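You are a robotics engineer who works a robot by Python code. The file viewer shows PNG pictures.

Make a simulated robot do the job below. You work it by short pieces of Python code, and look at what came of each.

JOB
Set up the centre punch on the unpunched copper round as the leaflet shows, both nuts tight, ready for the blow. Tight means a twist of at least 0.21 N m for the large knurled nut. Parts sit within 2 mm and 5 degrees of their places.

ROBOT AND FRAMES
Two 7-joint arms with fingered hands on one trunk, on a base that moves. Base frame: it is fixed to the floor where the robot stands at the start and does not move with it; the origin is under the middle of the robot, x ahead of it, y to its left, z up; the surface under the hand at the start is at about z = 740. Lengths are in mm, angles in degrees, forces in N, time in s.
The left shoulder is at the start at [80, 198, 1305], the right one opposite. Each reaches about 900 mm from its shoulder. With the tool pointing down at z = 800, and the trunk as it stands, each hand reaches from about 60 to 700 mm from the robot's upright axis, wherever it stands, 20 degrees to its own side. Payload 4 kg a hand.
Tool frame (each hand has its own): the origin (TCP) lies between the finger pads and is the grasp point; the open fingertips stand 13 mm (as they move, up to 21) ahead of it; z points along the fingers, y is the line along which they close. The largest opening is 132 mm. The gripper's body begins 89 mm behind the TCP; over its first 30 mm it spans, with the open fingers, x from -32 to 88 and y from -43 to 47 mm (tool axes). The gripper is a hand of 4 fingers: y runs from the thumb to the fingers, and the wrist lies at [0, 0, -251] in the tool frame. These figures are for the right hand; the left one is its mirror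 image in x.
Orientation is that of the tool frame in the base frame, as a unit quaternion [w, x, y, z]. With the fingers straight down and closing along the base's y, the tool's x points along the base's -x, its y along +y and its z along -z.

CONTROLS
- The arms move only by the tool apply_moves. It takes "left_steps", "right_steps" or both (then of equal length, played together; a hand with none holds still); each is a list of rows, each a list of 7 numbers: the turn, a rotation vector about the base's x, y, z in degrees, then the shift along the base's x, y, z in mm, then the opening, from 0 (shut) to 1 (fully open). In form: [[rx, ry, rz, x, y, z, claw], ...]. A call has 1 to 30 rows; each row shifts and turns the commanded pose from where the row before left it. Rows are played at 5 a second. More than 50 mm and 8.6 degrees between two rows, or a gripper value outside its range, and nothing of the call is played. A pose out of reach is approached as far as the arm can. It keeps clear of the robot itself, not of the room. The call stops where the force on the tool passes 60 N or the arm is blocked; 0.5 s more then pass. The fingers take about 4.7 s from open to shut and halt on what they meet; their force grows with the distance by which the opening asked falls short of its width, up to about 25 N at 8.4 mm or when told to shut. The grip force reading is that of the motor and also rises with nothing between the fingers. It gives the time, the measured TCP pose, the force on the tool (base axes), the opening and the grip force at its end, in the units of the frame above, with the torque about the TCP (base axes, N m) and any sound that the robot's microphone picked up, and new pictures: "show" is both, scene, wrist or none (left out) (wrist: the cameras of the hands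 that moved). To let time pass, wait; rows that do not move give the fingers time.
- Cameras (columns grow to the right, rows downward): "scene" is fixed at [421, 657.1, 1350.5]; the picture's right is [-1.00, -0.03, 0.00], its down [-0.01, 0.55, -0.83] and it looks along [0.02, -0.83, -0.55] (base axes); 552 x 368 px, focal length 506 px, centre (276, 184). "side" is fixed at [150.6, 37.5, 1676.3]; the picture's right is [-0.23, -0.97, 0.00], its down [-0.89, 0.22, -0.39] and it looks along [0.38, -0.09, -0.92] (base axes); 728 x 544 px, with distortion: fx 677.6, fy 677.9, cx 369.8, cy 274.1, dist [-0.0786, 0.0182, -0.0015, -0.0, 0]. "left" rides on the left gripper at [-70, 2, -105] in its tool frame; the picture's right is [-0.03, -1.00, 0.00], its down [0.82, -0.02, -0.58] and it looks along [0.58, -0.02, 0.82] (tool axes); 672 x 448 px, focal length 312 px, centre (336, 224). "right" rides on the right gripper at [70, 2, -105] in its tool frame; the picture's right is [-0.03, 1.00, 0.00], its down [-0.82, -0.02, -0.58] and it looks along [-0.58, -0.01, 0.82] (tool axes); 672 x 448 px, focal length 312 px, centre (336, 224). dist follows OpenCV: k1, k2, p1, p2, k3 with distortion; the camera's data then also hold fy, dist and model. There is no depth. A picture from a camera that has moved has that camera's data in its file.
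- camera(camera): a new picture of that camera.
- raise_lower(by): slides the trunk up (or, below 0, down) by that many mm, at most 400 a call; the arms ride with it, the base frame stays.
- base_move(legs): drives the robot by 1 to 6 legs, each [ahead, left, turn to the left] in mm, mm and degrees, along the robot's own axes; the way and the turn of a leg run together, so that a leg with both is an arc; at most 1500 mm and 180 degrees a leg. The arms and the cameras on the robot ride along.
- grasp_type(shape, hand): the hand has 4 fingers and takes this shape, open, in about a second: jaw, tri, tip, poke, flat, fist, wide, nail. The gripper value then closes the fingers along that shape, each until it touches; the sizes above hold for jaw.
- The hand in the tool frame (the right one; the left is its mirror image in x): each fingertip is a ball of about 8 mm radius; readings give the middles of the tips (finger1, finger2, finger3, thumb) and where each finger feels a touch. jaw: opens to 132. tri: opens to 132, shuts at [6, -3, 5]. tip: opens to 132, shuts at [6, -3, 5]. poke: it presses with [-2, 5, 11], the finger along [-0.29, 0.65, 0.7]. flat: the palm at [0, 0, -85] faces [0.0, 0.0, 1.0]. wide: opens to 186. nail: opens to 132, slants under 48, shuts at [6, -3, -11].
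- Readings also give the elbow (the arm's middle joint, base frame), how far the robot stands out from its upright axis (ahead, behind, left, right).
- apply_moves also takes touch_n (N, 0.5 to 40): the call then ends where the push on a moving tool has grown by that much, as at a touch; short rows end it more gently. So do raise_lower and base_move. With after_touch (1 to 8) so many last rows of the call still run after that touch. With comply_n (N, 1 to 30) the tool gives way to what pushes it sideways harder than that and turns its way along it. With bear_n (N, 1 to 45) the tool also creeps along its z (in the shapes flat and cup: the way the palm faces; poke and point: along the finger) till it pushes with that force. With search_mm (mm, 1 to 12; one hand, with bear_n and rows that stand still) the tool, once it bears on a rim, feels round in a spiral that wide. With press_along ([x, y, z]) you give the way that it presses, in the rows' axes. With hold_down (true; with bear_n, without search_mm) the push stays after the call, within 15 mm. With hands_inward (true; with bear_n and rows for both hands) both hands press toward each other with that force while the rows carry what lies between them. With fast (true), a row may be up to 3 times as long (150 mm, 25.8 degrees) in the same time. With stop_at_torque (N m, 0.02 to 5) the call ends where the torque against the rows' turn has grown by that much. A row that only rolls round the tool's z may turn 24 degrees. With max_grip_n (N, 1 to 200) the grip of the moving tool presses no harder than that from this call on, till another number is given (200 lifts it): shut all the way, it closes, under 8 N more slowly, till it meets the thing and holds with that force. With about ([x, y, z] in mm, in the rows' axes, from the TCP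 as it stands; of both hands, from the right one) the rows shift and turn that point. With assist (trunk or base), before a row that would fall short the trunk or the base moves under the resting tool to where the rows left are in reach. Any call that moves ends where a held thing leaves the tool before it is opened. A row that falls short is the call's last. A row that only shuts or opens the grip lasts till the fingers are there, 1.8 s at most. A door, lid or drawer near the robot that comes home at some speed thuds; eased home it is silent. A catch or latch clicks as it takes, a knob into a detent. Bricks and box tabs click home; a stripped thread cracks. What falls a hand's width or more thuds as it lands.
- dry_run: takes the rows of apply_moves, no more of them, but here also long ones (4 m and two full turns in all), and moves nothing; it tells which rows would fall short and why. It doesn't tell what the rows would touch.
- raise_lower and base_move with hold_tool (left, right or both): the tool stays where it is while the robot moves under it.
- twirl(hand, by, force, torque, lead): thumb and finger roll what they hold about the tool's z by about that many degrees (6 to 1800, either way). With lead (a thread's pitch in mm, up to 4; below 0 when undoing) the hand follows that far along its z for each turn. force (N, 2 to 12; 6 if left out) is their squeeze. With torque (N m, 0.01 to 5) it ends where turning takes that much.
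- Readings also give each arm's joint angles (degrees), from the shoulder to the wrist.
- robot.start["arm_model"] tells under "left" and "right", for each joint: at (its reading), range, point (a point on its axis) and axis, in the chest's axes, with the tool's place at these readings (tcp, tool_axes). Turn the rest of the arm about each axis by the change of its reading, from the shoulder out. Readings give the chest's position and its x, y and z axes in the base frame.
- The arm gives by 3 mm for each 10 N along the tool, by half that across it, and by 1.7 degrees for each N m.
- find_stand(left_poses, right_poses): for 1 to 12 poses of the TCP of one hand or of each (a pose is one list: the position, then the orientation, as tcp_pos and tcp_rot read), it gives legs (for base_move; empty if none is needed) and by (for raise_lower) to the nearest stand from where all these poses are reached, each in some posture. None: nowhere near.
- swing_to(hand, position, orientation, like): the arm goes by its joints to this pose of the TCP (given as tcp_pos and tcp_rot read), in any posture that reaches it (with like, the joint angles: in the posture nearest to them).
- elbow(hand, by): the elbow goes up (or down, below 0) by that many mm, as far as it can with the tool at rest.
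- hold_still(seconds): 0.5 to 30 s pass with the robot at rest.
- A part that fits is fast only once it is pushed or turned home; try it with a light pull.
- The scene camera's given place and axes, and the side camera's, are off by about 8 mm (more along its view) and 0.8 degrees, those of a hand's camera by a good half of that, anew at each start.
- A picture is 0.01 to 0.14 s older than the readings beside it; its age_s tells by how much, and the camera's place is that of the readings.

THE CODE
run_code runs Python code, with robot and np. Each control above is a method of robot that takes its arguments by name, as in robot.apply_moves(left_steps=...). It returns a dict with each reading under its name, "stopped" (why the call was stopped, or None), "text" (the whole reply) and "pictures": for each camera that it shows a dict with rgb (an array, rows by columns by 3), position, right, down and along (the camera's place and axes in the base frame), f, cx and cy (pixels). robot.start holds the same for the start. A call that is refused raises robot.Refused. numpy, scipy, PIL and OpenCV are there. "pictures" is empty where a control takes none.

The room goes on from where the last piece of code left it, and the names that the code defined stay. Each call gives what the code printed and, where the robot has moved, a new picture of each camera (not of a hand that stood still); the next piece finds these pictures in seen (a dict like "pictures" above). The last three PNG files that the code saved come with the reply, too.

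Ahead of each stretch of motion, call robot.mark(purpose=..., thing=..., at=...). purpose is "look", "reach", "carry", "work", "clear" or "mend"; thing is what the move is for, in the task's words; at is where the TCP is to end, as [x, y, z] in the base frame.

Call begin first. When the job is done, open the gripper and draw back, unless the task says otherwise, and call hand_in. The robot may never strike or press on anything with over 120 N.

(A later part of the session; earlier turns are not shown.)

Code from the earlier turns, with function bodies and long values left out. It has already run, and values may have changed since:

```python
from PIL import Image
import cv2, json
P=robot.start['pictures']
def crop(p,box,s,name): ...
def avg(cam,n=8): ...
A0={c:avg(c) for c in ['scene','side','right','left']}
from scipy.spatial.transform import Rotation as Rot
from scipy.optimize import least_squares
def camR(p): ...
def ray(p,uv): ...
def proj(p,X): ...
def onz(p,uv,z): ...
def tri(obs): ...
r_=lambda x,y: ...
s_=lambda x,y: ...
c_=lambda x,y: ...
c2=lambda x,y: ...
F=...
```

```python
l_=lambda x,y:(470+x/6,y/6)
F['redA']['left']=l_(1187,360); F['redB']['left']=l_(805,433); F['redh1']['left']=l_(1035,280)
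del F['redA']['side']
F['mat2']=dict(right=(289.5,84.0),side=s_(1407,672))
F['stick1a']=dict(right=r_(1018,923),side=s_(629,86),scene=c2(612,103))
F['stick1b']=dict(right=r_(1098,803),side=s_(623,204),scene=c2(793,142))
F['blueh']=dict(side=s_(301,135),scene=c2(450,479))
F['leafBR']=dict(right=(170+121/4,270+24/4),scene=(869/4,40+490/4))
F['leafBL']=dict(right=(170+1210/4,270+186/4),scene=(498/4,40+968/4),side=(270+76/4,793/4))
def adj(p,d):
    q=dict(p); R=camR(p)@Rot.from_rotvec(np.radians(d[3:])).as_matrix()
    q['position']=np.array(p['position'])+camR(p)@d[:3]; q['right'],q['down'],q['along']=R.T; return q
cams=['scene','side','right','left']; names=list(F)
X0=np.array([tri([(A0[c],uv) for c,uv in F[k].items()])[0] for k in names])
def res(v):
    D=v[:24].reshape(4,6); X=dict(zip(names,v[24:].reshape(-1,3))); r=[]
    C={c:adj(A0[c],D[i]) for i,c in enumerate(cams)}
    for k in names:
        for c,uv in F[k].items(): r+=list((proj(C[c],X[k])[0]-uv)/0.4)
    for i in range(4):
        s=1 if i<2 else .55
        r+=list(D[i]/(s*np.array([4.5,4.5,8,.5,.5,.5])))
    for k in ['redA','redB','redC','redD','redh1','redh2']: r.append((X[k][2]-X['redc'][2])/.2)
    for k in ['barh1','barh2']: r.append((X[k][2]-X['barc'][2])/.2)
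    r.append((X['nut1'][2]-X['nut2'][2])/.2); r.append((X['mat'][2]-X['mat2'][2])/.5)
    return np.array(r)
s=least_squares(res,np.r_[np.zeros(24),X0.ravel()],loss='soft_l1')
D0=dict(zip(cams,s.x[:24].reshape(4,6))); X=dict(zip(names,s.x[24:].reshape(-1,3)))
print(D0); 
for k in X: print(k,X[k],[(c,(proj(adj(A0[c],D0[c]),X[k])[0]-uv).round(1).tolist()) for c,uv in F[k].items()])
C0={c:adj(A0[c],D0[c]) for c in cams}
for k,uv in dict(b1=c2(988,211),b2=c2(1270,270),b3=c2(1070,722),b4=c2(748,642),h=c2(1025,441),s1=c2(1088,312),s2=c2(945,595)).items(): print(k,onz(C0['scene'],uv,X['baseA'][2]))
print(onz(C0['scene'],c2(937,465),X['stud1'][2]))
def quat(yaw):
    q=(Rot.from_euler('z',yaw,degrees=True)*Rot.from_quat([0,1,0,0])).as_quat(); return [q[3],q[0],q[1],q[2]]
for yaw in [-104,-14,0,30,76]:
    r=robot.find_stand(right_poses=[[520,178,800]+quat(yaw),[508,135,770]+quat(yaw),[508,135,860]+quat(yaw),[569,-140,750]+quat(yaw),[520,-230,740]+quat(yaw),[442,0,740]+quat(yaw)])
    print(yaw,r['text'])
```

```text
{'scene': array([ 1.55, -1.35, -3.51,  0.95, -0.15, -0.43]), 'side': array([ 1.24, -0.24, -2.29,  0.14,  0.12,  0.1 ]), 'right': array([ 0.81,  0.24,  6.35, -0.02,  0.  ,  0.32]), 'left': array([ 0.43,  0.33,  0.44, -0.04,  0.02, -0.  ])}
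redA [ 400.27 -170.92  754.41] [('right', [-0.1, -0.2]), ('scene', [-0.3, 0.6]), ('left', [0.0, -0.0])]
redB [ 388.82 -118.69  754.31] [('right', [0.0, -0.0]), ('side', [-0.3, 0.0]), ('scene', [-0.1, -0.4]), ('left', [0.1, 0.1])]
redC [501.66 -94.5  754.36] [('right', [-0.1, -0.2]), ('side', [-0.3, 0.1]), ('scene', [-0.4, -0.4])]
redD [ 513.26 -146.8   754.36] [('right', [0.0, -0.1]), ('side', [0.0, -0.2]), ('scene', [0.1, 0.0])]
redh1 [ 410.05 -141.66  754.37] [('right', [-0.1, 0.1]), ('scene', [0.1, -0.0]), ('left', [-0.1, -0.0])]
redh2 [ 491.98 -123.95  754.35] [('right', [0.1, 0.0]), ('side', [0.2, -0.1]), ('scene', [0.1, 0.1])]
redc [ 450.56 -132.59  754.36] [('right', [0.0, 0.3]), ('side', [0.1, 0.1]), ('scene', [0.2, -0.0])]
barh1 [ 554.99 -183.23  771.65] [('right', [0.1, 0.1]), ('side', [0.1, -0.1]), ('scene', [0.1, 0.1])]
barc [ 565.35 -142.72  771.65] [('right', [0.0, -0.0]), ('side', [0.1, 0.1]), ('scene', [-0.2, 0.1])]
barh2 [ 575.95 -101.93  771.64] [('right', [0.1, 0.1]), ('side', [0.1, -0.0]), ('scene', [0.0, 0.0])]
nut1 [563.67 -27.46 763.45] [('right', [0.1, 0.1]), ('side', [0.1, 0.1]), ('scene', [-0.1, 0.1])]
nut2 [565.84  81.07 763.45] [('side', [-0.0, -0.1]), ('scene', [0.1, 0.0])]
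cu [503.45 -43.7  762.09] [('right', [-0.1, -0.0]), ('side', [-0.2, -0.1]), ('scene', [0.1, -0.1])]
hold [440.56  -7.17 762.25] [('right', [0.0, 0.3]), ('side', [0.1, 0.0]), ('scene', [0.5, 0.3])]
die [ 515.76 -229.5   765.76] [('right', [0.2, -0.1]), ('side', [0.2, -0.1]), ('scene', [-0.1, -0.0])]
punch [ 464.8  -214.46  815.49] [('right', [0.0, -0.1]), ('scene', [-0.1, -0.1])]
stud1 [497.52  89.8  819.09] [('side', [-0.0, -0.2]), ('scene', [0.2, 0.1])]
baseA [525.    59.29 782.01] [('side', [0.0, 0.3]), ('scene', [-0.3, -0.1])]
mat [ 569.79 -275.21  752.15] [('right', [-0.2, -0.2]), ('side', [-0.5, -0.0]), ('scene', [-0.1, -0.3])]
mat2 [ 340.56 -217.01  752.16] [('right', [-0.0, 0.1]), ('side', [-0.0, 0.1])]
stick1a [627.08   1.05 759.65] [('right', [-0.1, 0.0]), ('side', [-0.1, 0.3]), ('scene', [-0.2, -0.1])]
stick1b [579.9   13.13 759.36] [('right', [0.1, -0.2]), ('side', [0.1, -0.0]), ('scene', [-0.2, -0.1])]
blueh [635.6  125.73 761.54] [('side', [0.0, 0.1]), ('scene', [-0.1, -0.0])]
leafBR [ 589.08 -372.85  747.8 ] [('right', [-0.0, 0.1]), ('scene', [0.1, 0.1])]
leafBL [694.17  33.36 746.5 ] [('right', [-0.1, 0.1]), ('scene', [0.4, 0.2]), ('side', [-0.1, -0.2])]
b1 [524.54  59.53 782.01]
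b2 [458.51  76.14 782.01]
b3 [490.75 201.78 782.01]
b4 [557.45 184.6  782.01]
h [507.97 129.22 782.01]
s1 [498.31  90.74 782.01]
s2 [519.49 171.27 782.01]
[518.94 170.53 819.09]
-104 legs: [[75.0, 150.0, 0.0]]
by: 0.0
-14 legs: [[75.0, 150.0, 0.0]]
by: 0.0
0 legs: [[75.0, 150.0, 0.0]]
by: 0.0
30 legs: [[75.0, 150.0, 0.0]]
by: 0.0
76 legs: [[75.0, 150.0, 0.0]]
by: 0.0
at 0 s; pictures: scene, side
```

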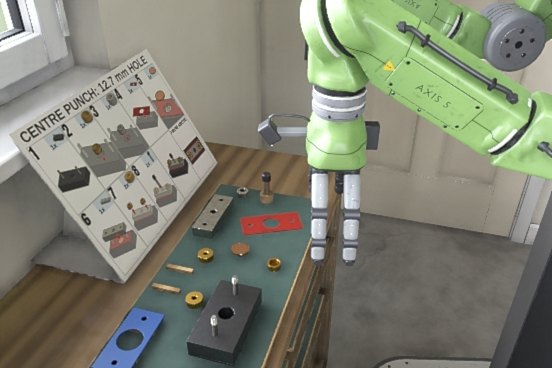

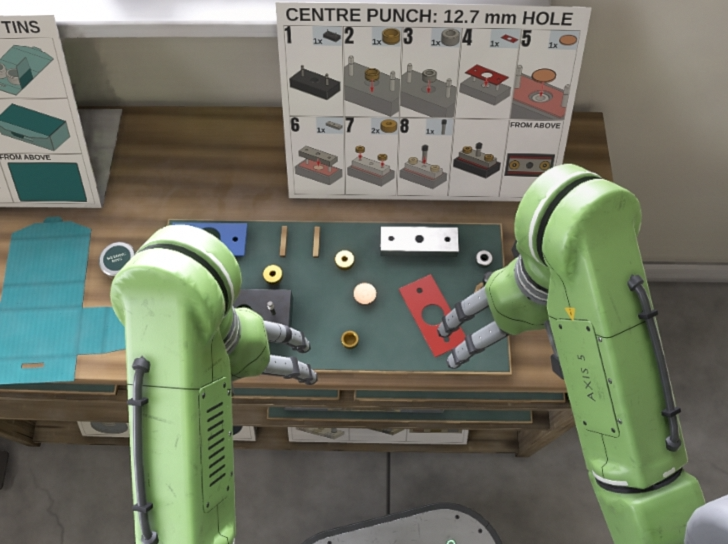

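```python
S=robot.start
def Rq(q): return Rot.from_quat([q[1],q[2],q[3],q[0]])
for hand,pts in [('right',[[440,-7,760],[508,130,790],[508,130,850],[498,90,830],[519,171,830],[565,-142,770],[566,81,760]]),('left',[[440,-7,760],[508,130,790],[565,-142,770],[516,-230,760],[465,-214,860],[450,-132,750],[563,-27,760]])]:
    for p in pts:
        for yaw in ([0,76] if hand=='right' else [0,-104,-180,76]):
            d=np.array(p)-S[hand+'_tcp_pos']
            r=robot.dry_run(**{hand+'_steps':[[0,0,yaw,*d,1]]})
            print(hand,p,yaw,r['text'].replace('\n',' | ')[:330])
```

```text
[363.0, -6.0, 756.0], [507.0, -42.0, 756.0], [515.0, -7.0, 756.0]]
left [508, 130, 790] 0 every row is in reach | left fingertips at the last pose, as now bent (base frame): [[525.0, 205.0, 786.0], [489.0, 205.0, 786.0], [489.0, 57.0, 786.0], [525.0, 57.0, 786.0]]
left [508, 130, 790] -104 left hand would fall short: row 1 (row 1: joint 3, 7 at its end (1 is at the shoulder); short by 117.0 mm and 55.0 degrees; another posture of the arm reaches the last pose; with assist the robot looks for a place from which the rows are in reach) | left fingertips at the last pose, as now bent (base frame): [[575.0, 95.0, 786.0
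left [508, 130, 790] -180 left hand would fall short: row 1 (row 1: joint 3, 7 at its end (1 is at the shoulder); short by 173.0 mm and 140.0 degrees; another posture of the arm reaches the last pose; with assist the robot looks for a place from which the rows are in reach) | left fingertips at the last pose, as now bent (base frame): [[489.0, 57.0, 786.
left [508, 130, 790] 76 every row is in reach | left fingertips at the last pose, as now bent (base frame): [[440.0, 166.0, 786.0], [431.0, 131.0, 786.0], [575.0, 95.0, 786.0], [583.0, 130.0, 786.0]]
left [565, -142, 770] 0 left hand would fall short: row 1 (row 1: the arm is stretched; short by 8.0 mm and 0.0 degrees; the last pose is in reach with the trunk moved by -50.0 mm; with assist the robot looks for a place from which the rows are in reach) | left fingertips at the last pose, as now bent (base frame): [[582.0, -67.0, 766.0], [546.0, -67.0
left [565, -142, 770] -104 left hand would fall short: row 1 (row 1: joint 4, 7 at its end (1 is at the shoulder); short by 56.0 mm and 16.0 degrees; the last pose is in reach with the trunk moved by -50.0 mm; with assist the robot looks for a place from which the rows are in reach) | left fingertips at the last pose, as now bent (base frame): [[632.0, -1
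left [565, -142, 770] -180 left hand would fall short: row 1 (row 1: joint 3, 7 at its end (1 is at the shoulder); short by 251.0 mm and 117.0 degrees; the last pose is in reach with the trunk moved by -50.0 mm; with assist the robot looks for a place from which the rows are in reach) | left fingertips at the last pose, as now bent (base frame): [[546.0, 
left [565, -142, 770] 76 left hand would fall short: row 1 (row 1: the arm is stretched; short by 8.0 mm and 2.0 degrees; the last pose is in reach with the trunk moved by -50.0 mm; with assist the robot looks for a place from which the rows are in reach) | left fingertips at the last pose, as now bent (base frame): [[497.0, -106.0, 766.0], [488.0, -141
left [516, -230, 760] 0 left hand would fall short: row 1 (row 1: the arm is stretched; short by 30.0 mm and 0.0 degrees; the last pose is in reach with the trunk moved by -100.0 mm; with assist the robot looks for a place from which the rows are in reach) | left fingertips at the last pose, as now bent (base frame): [[533.0, -155.0, 756.0], [497.0, -1
left [516, -230, 760] -104 left hand would fall short: row 1 (row 1: the arm is stretched; short by 31.0 mm and 7.0 degrees; the last pose is in reach with the trunk moved by -100.0 mm; with assist the robot looks for a place from which the rows are in reach) | left fingertips at the last pose, as now bent (base frame): [[583.0, -265.0, 756.0], [591.0, -2
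left [516, -230, 760] -180 left hand would fall short: row 1 (row 1: joint 3, 7 at its end (1 is at the shoulder); short by 256.0 mm and 106.0 degrees; the last pose is in reach with the trunk moved by -100.0 mm; with assist the robot looks for a place from which the rows are in reach) | left fingertips at the last pose, as now bent (base frame): [[497.0,
left [516, -230, 760] 76 left hand would fall short: row 1 (row 1: the arm is stretched; short by 31.0 mm and 5.0 degrees; the last pose is in reach with the trunk moved by -100.0 mm; with assist the robot looks for a place from which the rows are in reach) | left fingertips at the last pose, as now bent (base frame): [[448.0, -194.0, 756.0], [439.0, -2
left [465, -214, 860] 0 left hand would fall short: row 1 (row 1: the arm would meet the other arm; short by 40.0 mm and 0.0 degrees; the last pose is in reach with the trunk moved by -200.0 mm; with assist the robot looks for a place from which the rows are in reach) | left fingertips at the last pose, as now bent (base frame): [[482.0, -139.0, 856.0]
left [465, -214, 860] -104 left hand would fall short: row 1 (row 1: joint 4, 7 at its end (1 is at the shoulder); short by 28.0 mm and 9.0 degrees; the last pose is in reach with the trunk moved by -200.0 mm; with assist the robot looks for a place from which the rows are in reach) | left fingertips at the last pose, as now bent (base frame): [[532.0, -2
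left [465, -214, 860] -180 left hand would fall short: row 1 (row 1: joint 3, 7 at its end (1 is at the shoulder); short by 251.0 mm and 122.0 degrees; the last pose is in reach with the trunk moved by -250.0 mm; with assist the robot looks for a place from which the rows are in reach) | left fingertips at the last pose, as now bent (base frame): [[446.0,
left [465, -214, 860] 76 left hand would fall short: row 1 (row 1: the arm would meet the other arm; short by 40.0 mm and 8.0 degrees; the last pose is in reach with the trunk moved by -250.0 mm; with assist the robot looks for a place from which the rows are in reach) | left fingertips at the last pose, as now bent (base frame): [[397.0, -178.0, 856.0]
left [450, -132, 750] 0 left hand would fall short: row 1 (row 1: the arm would meet the other arm; short by 18.0 mm and 0.0 degrees; the last pose is in reach with the trunk moved by -50.0 mm; with assist the robot looks for a place from which the rows are in reach) | left fingertips at the last pose, as now bent (base frame): [[467.0, -57.0, 746.0], 
left [450, -132, 750] -104 left hand would fall short: row 1 (row 1: joint 4, 7 at its end (1 is at the shoulder); short by 22.0 mm and 7.0 degrees; the last pose is in reach with the trunk moved by -50.0 mm; with assist the robot looks for a place from which the rows are in reach) | left fingertips at the last pose, as now bent (base frame): [[517.0, -16
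left [450, -132, 750] -180 left hand would fall short: row 1 (row 1: joint 3, 7 at its end (1 is at the shoulder); short by 222.0 mm and 115.0 degrees; the last pose is in reach with the trunk moved by -50.0 mm; with assist the robot looks for a place from which the rows are in reach) | left fingertips at the last pose, as now bent (base frame): [[431.0, 
left [450, -132, 750] 76 left hand would fall short: row 1 (row 1: the arm would meet the other arm; short by 17.0 mm and 4.0 degrees; the last pose is in reach with the trunk moved by -50.0 mm; with assist the robot looks for a place from which the rows are in reach) | left fingertips at the last pose, as now bent (base frame): [[382.0, -96.0, 746.0], 
left [563, -27, 760] 0 every row is in reach | left fingertips at the last pose, as now bent (base frame): [[580.0, 48.0, 756.0], [544.0, 48.0, 756.0], [544.0, -100.0, 756.0], [580.0, -100.0, 756.0]]
left [563, -27, 760] -104 left hand would fall short: row 1 (row 1: joint 4, 7 at its end (1 is at the shoulder); short by 86.0 mm and 28.0 degrees; another posture of the arm reaches the last pose; with assist the robot looks for a place from which the rows are in reach) | left fingertips at the last pose, as now bent (base frame): [[630.0, -62.0, 756.0
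left [563, -27, 760] -180 left hand would fall short: row 1 (row 1: joint 3, 7 at its end (1 is at the shoulder); short by 227.0 mm and 127.0 degrees; another posture of the arm reaches the last pose; with assist the robot looks for a place from which the rows are in reach) | left fingertips at the last pose, as now bent (base frame): [[544.0, -100.0, 75
left [563, -27, 760] 76 every row is in reach | left fingertips at the last pose, as now bent (base frame): [[495.0, 9.0, 756.0], [486.0, -26.0, 756.0], [630.0, -62.0, 756.0], [638.0, -27.0, 756.0]]
at 0 s; pictures: scene, side
```

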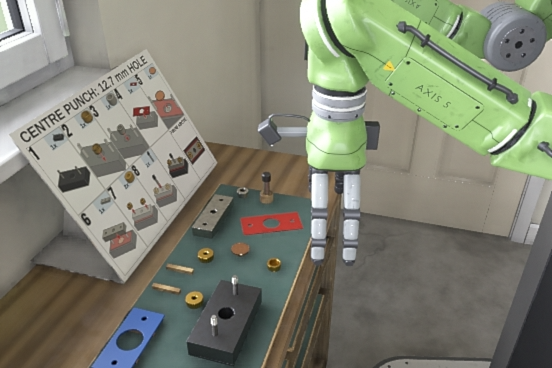

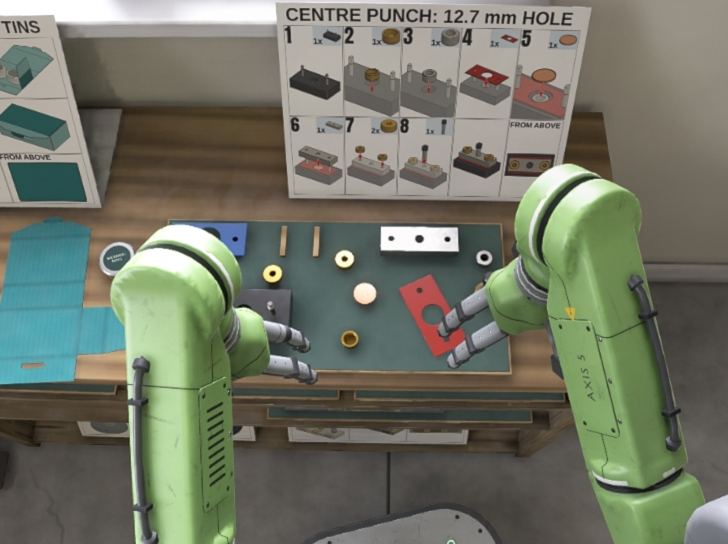

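```python
AM=robot.start['arm_model']
def fk(hand,q):
    m=AM[hand]; R=np.eye(3); t=np.zeros(3); pts=[]
    for i in range(7):
        a=np.array(m['axis'][i]); a=a/np.linalg.norm(a); p=np.array(m['point'][i])
        pts.append(R@p+t)
        Ri=Rot.from_rotvec(a*np.radians(q[i]-m['at'][i])).as_matrix()
        t=R@(p-Ri@p)+t; R=R@Ri
    return R@np.array(m['tcp'])+t, R@np.array(m['tool_axes']).T, np.array(pts)
def ik(hand,p,yaw,chest,q0=None):
    m=AM[hand]; q0=np.array(m['at'] if q0 is None else q0,float); lo,hi=np.array(m['range']).T
    q0=np.clip(q0,lo+.01,hi-.01); Rt=Rq(quat(yaw))
    def f(q):
        t,R,_=fk(hand,q); return np.r_[t+chest-p,5*np.degrees((Rot.from_matrix(R)*Rt.inv()).as_rotvec()),0.003*(q-q0)]
    s=least_squares(f,q0,bounds=(lo,hi)); return s.x.round(0),round(np.linalg.norm(s.fun[:6]),1)
for dz in [0,-60,-100,-140]:
    print(dz)
    for p,yaw in [([440,-7,750],40),([440,-7,850],40),([508,130,780],76),([519,171,800],76),([465,-214,880],0),([450,-132,740],12),([566,81,745],0)]:
        print('  ',p,yaw,*ik('right',np.array(p),yaw,np.array([0.6,-0.8,1303.8+dz])))
for p in [[440,-7,850],[508,130,790],[519,171,810]]:
    d=np.array(p)-S['right_tcp_pos']
    print(robot.dry_run(left_steps=[[0,0,45,-90,260,0,1]],right_steps=[[0,0,76,*d,1]])['text'])
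```

```text
0
   [440, -7, 750] 40 [-28. -10.  49.  53. 144. 112.  42.] 0.0
   [440, -7, 850] 40 [-28. -15.  61.  59. 130. 134.  28.] 0.0
   [508, 130, 780] 76 [-37.  29.  25.  33. 147. 104.  19.] 0.0
   [519, 171, 800] 76 [-40.  43.  14.  27. 149. 101.  23.] 0.0
   [465, -214, 880] 0 [  2. -20.  67.  65. 123. 144.  31.] 0.0
   [450, -132, 740] 12 [-10. -18.  50.  58. 144. 111.  52.] 0.0
   [566, 81, 745] 0 [-30.  47.   3.  25. 154.  89.  94.] 0.0
-60
   [440, -7, 750] 40 [-28. -13.  56.  58. 136. 125.  34.] 0.0
   [440, -7, 850] 40 [-28. -16.  70.  58. 119. 149.  17.] 0.0
   [508, 130, 780] 76 [-37.  24.  35.  36. 140. 118.  12.] 0.0
   [519, 171, 800] 76 [-40.  37.  26.  31. 142. 116.  16.] 0.0
   [465, -214, 880] 0 [  2. -22.  79.  59. 111. 158.  19.] 0.0
   [450, -132, 740] 12 [-10. -21.  57.  63. 136. 124.  45.] 0.0
   [566, 81, 745] 0 [-30.  36.  20.  33. 146. 107.  86.] 0.0
-100
   [440, -7, 750] 40 [-28. -15.  61.  59. 130. 134.  28.] 0.0
   [440, -7, 850] 40 [-28. -17.  80.  53. 112. 157.  10.] 0.0
   [508, 130, 780] 76 [-37.  23.  40.  38. 135. 126.   7.] 0.0
   [519, 171, 800] 76 [-40.  36.  31.  33. 137. 124.  11.] 0.0
   [465, -214, 880] 0 [  2. -24.  92.  51. 106. 164.  13.] 0.0
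   [450, -132, 740] 12 [-10. -22.  62.  66. 130. 134.  38.] 0.0
   [566, 81, 745] 0 [-30.  33.  26.  36. 141. 116.  81.] 0.0
-140
   [440, -7, 750] 40 [-28. -15.  67.  59. 123. 144.  21.] 0.0
   [440, -7, 850] 40 [-28. -17.  91.  44. 107. 163.   5.] 0.0
   [508, 130, 780] 76 [-37.  24.  45.  38. 130. 135.   1.] 0.0
   [519, 171, 800] 76 [-40.  36.  35.  33. 132. 132.   6.] 0.0
   [465, -214, 880] 0 [  2. -24.  95.  49. 106. 164.  13.] 22.6
   [450, -132, 740] 12 [-10. -23.  68.  66. 123. 144.  31.] 0.0
   [566, 81, 745] 0 [-30.  32.  30.  39. 136. 126.  76.] 0.0
left hand would fall short: row 1 (row 1: the arm would meet the robot's body; short by 177.0 mm and 29.0 degrees; the last pose is in reach with the trunk moved by 100.0 mm; with assist the robot looks for a place from which the rows are in reach)
left fingertips at the last pose, as now bent (base frame): [[236.0, 455.0, 960.0], [210.0, 430.0, 959.0], [315.0, 325.0, 960.0], [340.0, 350.0, 960.0]]
right fingertips at the last pose, as now bent (base frame): [[363.0, -6.0, 845.0], [372.0, 29.0, 845.0], [515.0, -7.0, 845.0], [507.0, -42.0, 845.0]]
left hand would fall short: row 1 (row 1: the arm would meet the robot's body; short by 177.0 mm and 29.0 degrees; the last pose is in reach with the trunk moved by 100.0 mm; with assist the robot looks for a place from which the rows are in reach)
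left fingertips at the last pose, as now bent (base frame): [[236.0, 455.0, 960.0], [210.0, 430.0, 959.0], [315.0, 325.0, 960.0], [340.0, 350.0, 960.0]]
right fingertips at the last pose, as now bent (base frame): [[431.0, 131.0, 785.0], [440.0, 166.0, 785.0], [583.0, 130.0, 785.0], [575.0, 95.0, 785.0]]
left hand would fall short: row 1 (row 1: the arm would meet the robot's body; short by 177.0 mm and 29.0 degrees; the last pose is in reach with the trunk moved by 100.0 mm; with assist the robot looks for a place from which the rows are in reach)
left fingertips at the last pose, as now bent (base frame): [[236.0, 455.0, 960.0], [210.0, 430.0, 959.0], [315.0, 325.0, 960.0], [340.0, 350.0, 960.0]]
right fingertips at the last pose, as now bent (base frame): [[442.0, 172.0, 805.0], [451.0, 207.0, 805.0], [594.0, 171.0, 805.0], [586.0, 136.0, 805.0]]
at 0 s; pictures: scene, side
```

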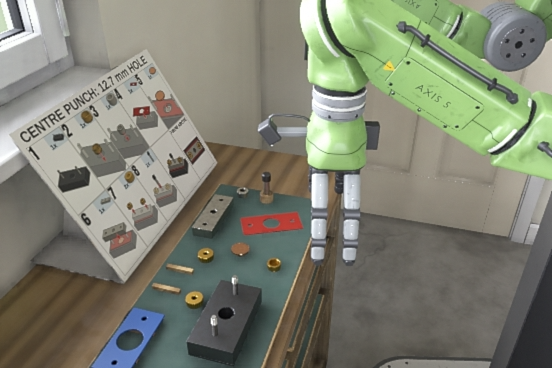

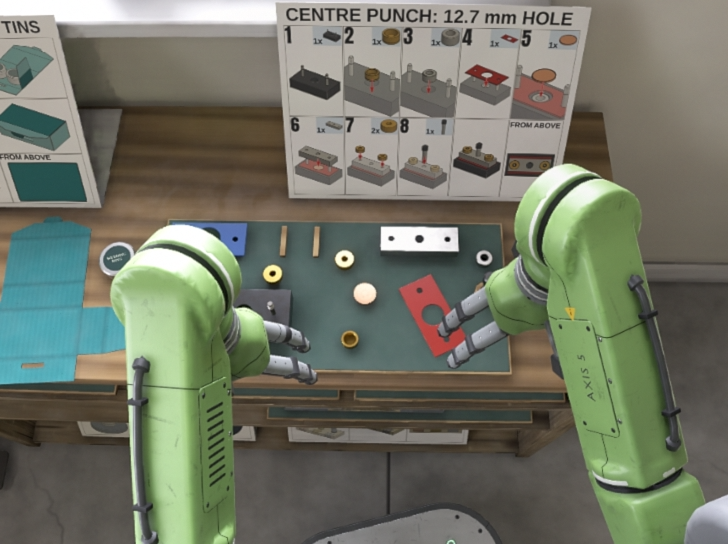

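```python
LOG=[]
def upd(r,quiet=False):
    global S
    S=dict(S); S.update({k:v for k,v in r.items() if k!='pictures'}); LOG.append(S)
    if not quiet: print('\n'.join(l for l in r['text'].split('\n') if not l.startswith(('left_','chest','stands','robot x','trunk','right_elbow'))))
    return r
def Rtool(yaw): return Rq(quat(yaw))
def rows_to(hand,way,yaw,op,n=None,v=35,R=None,ease=True,opfrac=(0,1),rotfrac=(0,1)):
    """way: list of waypoints (TCP), rounded by a spline; op in mm"""
    p0=np.array(S[hand+'_tcp_pos'],float); R0=Rq(S[hand+'_tcp_rot'])
    Rt=Rtool(yaw) if R is None else R
    rv=np.degrees((Rt*R0.inv()).as_rotvec())
    W=np.vstack([p0]+[np.array(w,float) for w in way])
    for _ in range(3):
        if len(W)>2:
            N=[W[0]]
            for i in range(1,len(W)-1):
                a,b,c=W[i-1],W[i],W[i+1]; la,lc=np.linalg.norm(a-b),np.linalg.norm(c-b); d=min(la,lc)*.25
                N+=[b+(a-b)/max(la,1e-6)*d,b+(c-b)/max(lc,1e-6)*d]
            W=np.array(N+[W[-1]])
    L=np.r_[0,np.cumsum(np.linalg.norm(np.diff(W,axis=0),axis=1))]
    if n is None: n=int(min(30,max(3,np.ceil(1.5*L[-1]/v),np.ceil(1.5*np.linalg.norm(rv)/8.3/(rotfrac[1]-rotfrac[0])))))
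    t=np.linspace(0,1,n+1); sm=lambda t:3*t**2-2*t**3
    s=sm(t) if ease else t
    Pp=np.array([np.interp(s*L[-1],L,W[:,i]) for i in range(3)]).T
    tr=np.clip((t-rotfrac[0])/(rotfrac[1]-rotfrac[0]),0,1); sr=sm(tr) if ease else tr
    return [[*(rv*(sr[i+1]-sr[i])),*(Pp[i+1]-Pp[i]),min(1,op/132)] for i in range(n)]
robot.mark(purpose='reach',thing='brass cup',at=[442,-1,850])
upd(robot.grasp_type(shape='nail',hand='right'))
Lr=rows_to('left',[[350,300,890]],135,132,n=25)
Rr=rows_to('right',[[430,-20,900],[442,-1,850]],76,62,n=25)
print(robot.dry_run(left_steps=Lr,right_steps=Rr)['text'])
```

```text
clock: 0.9
right_tcp_pos: [346.0, -176.5, 964.6]
right_tcp_rot: [0.001, 0.0, 1.0, 0.001]
right_ft_force: [0.4, 0.6, 1.1]
right_torque: [-0.03, -0.01, 0.0]
right_gripper_width: 131.7
right_grasp_force: 0.1
right_shape: nail
right_fingertips: [[17.7, 73.1, 5.4], [-18.1, 74.4, 4.9], [-18.4, -74.2, 4.5], [17.8, -74.2, 4.8]]
right_joint angles: [-4.6, -60.3, 95.0, 83.4, 105.9, 163.8, 20.4]
left hand would fall short: row 15, 16, 17, 18, 19, 20, 21, 22, 23 (row 15: the arm would meet the robot's body; short by 11.0 mm and 8.0 degrees; another posture of the arm reaches the last pose; with assist the robot looks for a place from which the rows are in reach)
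left fingertips at the last pose, as now bent (base frame): [[284.0, 261.0, 886.0], [310.0, 236.0, 886.0], [414.0, 340.0, 886.0], [389.0, 366.0, 886.0]]
right fingertips at the last pose, as now bent (base frame): [[365.0, 0.0, 846.0], [374.0, 35.0, 846.0], [517.0, -1.0, 846.0], [509.0, -36.0, 846.0]]
at 1 s; pictures: scene, side
```

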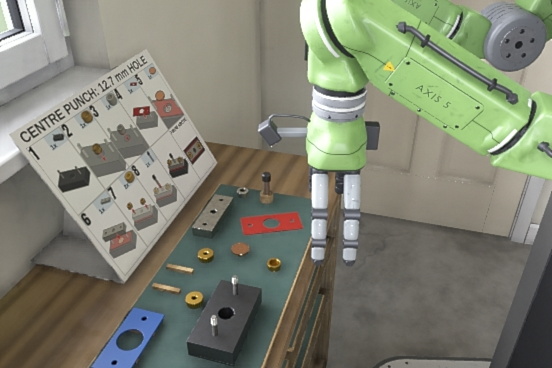

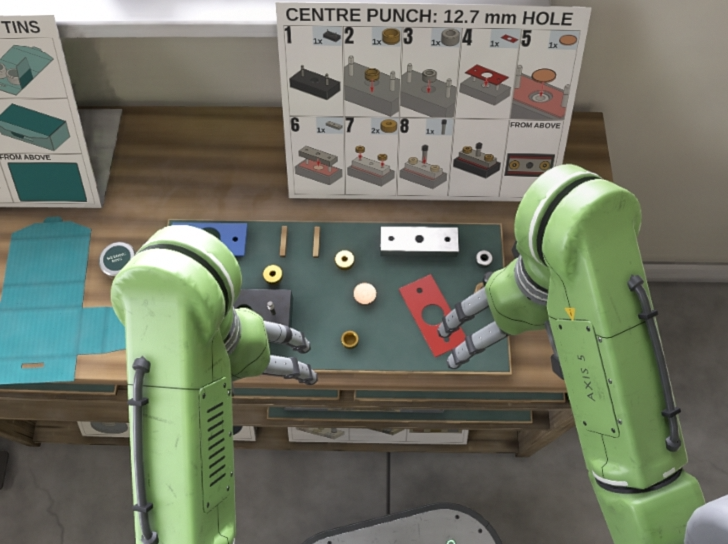

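```python
for way in [[[370,300,880]],[[380,310,870]],[[400,220,920],[375,310,870]],[[390,330,870]]]:
    Lr=rows_to('left',way,128,132,n=24)
    Rr=rows_to('right',[[430,-20,900],[442,-1,850]],76,62,n=24)
    print(way,robot.dry_run(left_steps=Lr,right_steps=Rr)['text'].split('\n')[0])
    dl=np.array(way[-1])-S['left_tcp_pos']; d=np.array([442,-1,850])-S['right_tcp_pos']
    print('   ',robot.dry_run(left_steps=[[0,0,128,*dl,1]]+[[0,0,0,0,0,0,1]]*3,right_steps=[[0,0,76,*d,.4],[0,0,0,77,172,0,.4],[0,0,0,0,0,-55,.4],[0,0,-90,0,0,0,.4]])['text'].split('\n')[0])
```

```text
[[370, 300, 880]] left hand would fall short: row 14, 15, 16, 17, 18, 19, 20, 21, 22, 23 (row 14: the arm would meet the robot's body; short by 6.0 mm and 4.0 degrees; another posture of the arm reaches the last pose; with assist the robot looks for a place from which the rows are in reach)
    left hand would fall short: row 1, 2, 3, 4 (row 1: the arm would meet the robot's body; short by 75.0 mm and 52.0 degrees; another posture of the arm reaches the last pose; with assist the robot looks for a place from which the rows are in reach)
[[380, 310, 870]] left hand would fall short: row 14, 15, 16, 17, 18, 19, 20, 21, 22, 23 (row 14: the arm would meet the robot's body; short by 12.0 mm and 7.0 degrees; another posture of the arm reaches the last pose; with assist the robot looks for a place from which the rows are in reach)
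    left hand would fall short: row 1 (row 1: the arm would meet the robot's body; short by 86.0 mm and 54.0 degrees; another posture of the arm reaches the last pose; with assist the robot looks for a place from which the rows are in reach)
[[400, 220, 920], [375, 310, 870]] every row is in reach
    left hand would fall short: row 1, 2, 3, 4 (row 1: the arm would meet the robot's body; short by 86.0 mm and 54.0 degrees; another posture of the arm reaches the last pose; with assist the robot looks for a place from which the rows are in reach)
[[390, 330, 870]] every row is in reach
    left hand would fall short: row 1, 2, 3, 4 (row 1: the arm would meet the robot's body; short by 108.0 mm and 62.0 degrees; another posture of the arm reaches the last pose; with assist the robot looks for a place from which the rows are in reach)
at 1 s; pictures: scene, side
```

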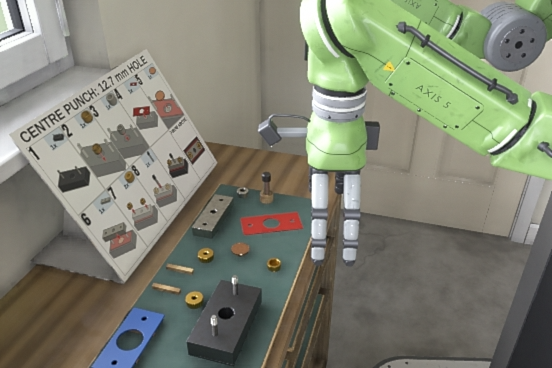

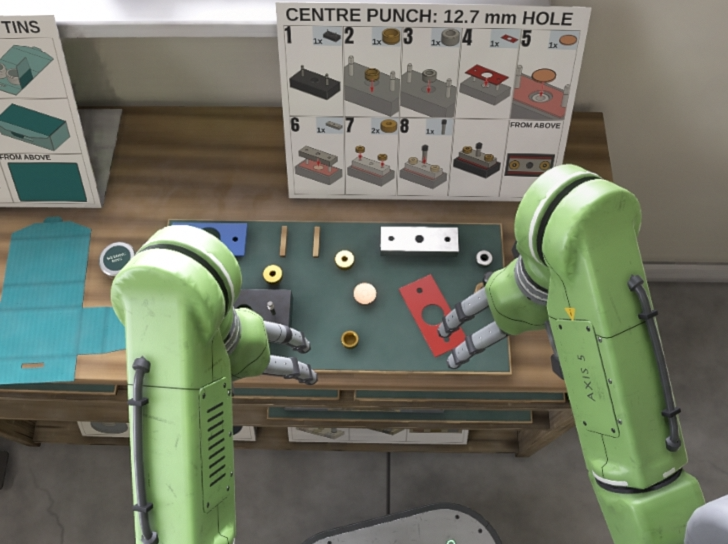

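```python
Lr=rows_to('left',[[400,220,920],[375,310,870]],128,132,n=24)
Rr=rows_to('right',[[430,-20,900],[442,-1,850]],76,62,n=24)
robot.mark(purpose='reach',thing='brass cup',at=[442,-1,850])
r=upd(robot.apply_moves(left_steps=Lr,right_steps=Rr)); print(r['left_tcp_pos'],r['left_tcp_rot'],r['left_joint angles'])
V=[dict(S=dict(robot.start),**A0)]
def snap(cs=('right','left','scene','side')):
    v={c:avg(c,6) for c in cs}; v['S']=S; V.append(v); print('view',len(V)-1); return v
v=snap()
crop(v['right'],(0,0,672,448),2,'a.png')
```

```text
clock: 6.8
right_tcp_pos: [441.1, -1.4, 851.0]
right_tcp_rot: [-0.001, -0.615, 0.788, -0.001]
right_ft_force: [-1.0, -0.1, 0.3]
right_torque: [-0.02, -0.01, -0.01]
right_gripper_width: 61.4
right_grasp_force: 0.1
right_shape: nail
right_fingertips: [[18.5, 39.1, -1.2], [-18.1, 38.2, -1.0], [-18.3, -38.7, -1.4], [18.3, -37.9, -0.6]]
right_joint angles: [-28.5, -15.7, 65.2, 55.6, 130.9, 133.0, -6.3]
left joints allow a turn about the tool's z of: [60.0, -230.0]
right joints allow a turn about the tool's z of: [200.0, -170.0]
[374.0, 310.8, 869.9] [-0.002, 0.899, -0.438, -0.001] [20.8, -35.2, 65.1, 83.3, 119.1, 148.5, -43.5]
view 1
at 7 s; pictures: scene, right, left, side, a.png
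```

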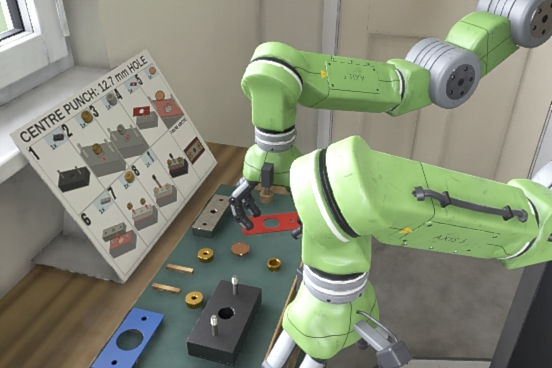

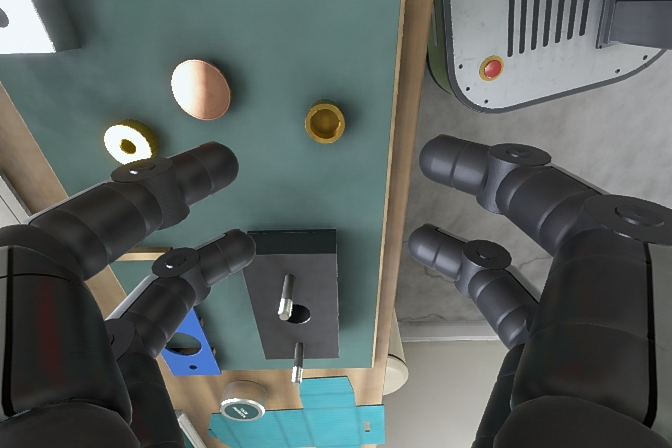

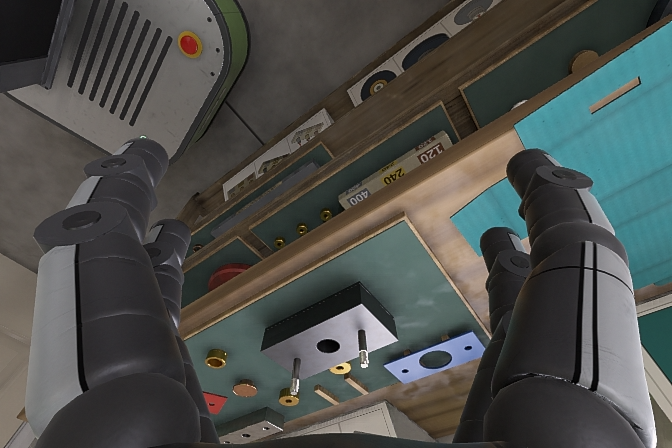

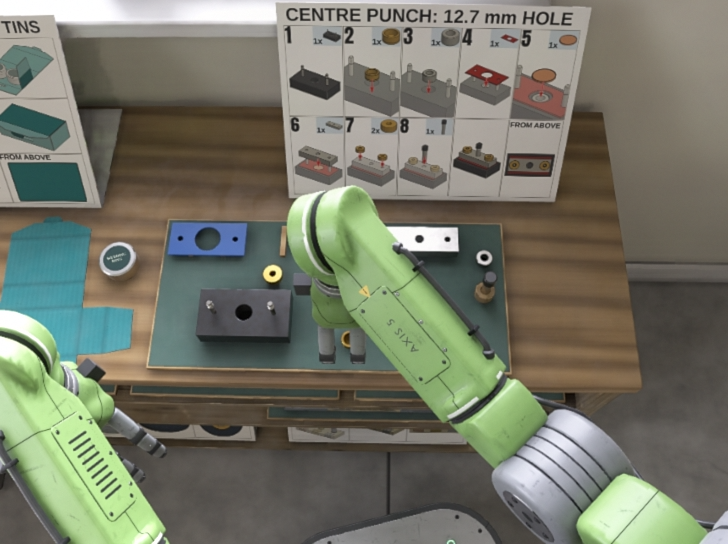

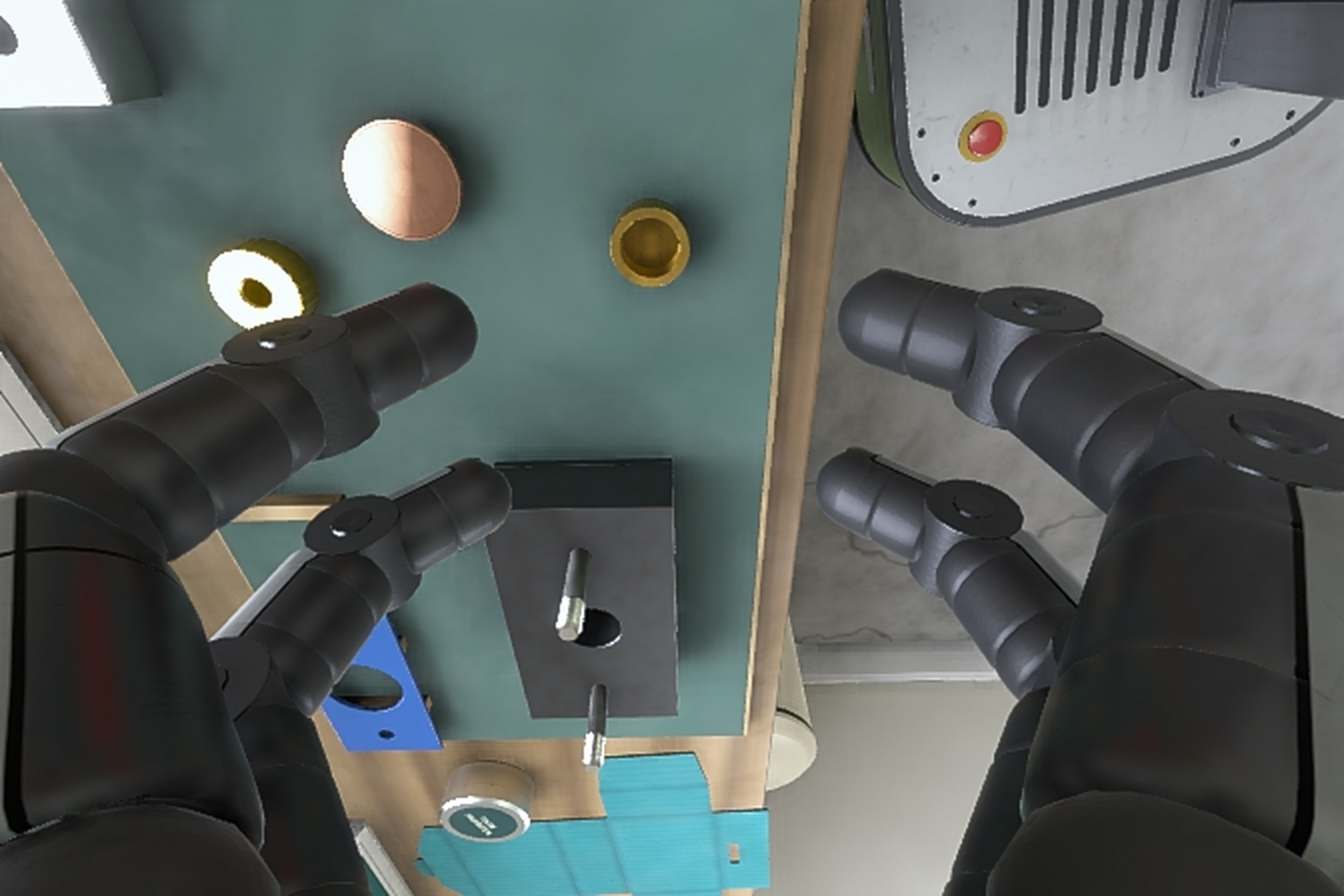

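```python
for v in V:
    s_0=v['S']; R=Rq(s_0['right_tcp_rot']).as_matrix(); p=v['right']
    print(s_0['right_tcp_pos'],s_0['right_tcp_rot'],R.T@(p['position']-s_0['right_tcp_pos']),(R.T@camR(p)).round(4).tolist())
v=V[1]
crop(v['right'],(160,220,390,395),6,'a.png')
crop(v['left'],(190,270,490,448),5,'b.png')
crop(v['side'],(140,210,320,380),7,'c.png')
```

```text
[346.2, -176.4, 965.0] [0.001, 0.0, 1.0, 0.001] [  70.19    2.81 -105.14] [[-0.0252, -0.8161, -0.5774], [0.9997, -0.0199, -0.0155], [0.0012, -0.5776, 0.8163]]
[441.1, -1.4, 851.0] [-0.001, -0.615, 0.788, -0.001] [  69.01    1.42 -105.01] [[-0.0282, -0.8158, -0.5777], [0.9996, -0.0237, -0.0153], [-0.0012, -0.5779, 0.8161]]
at 7 s; pictures: a.png, b.png, c.png
```

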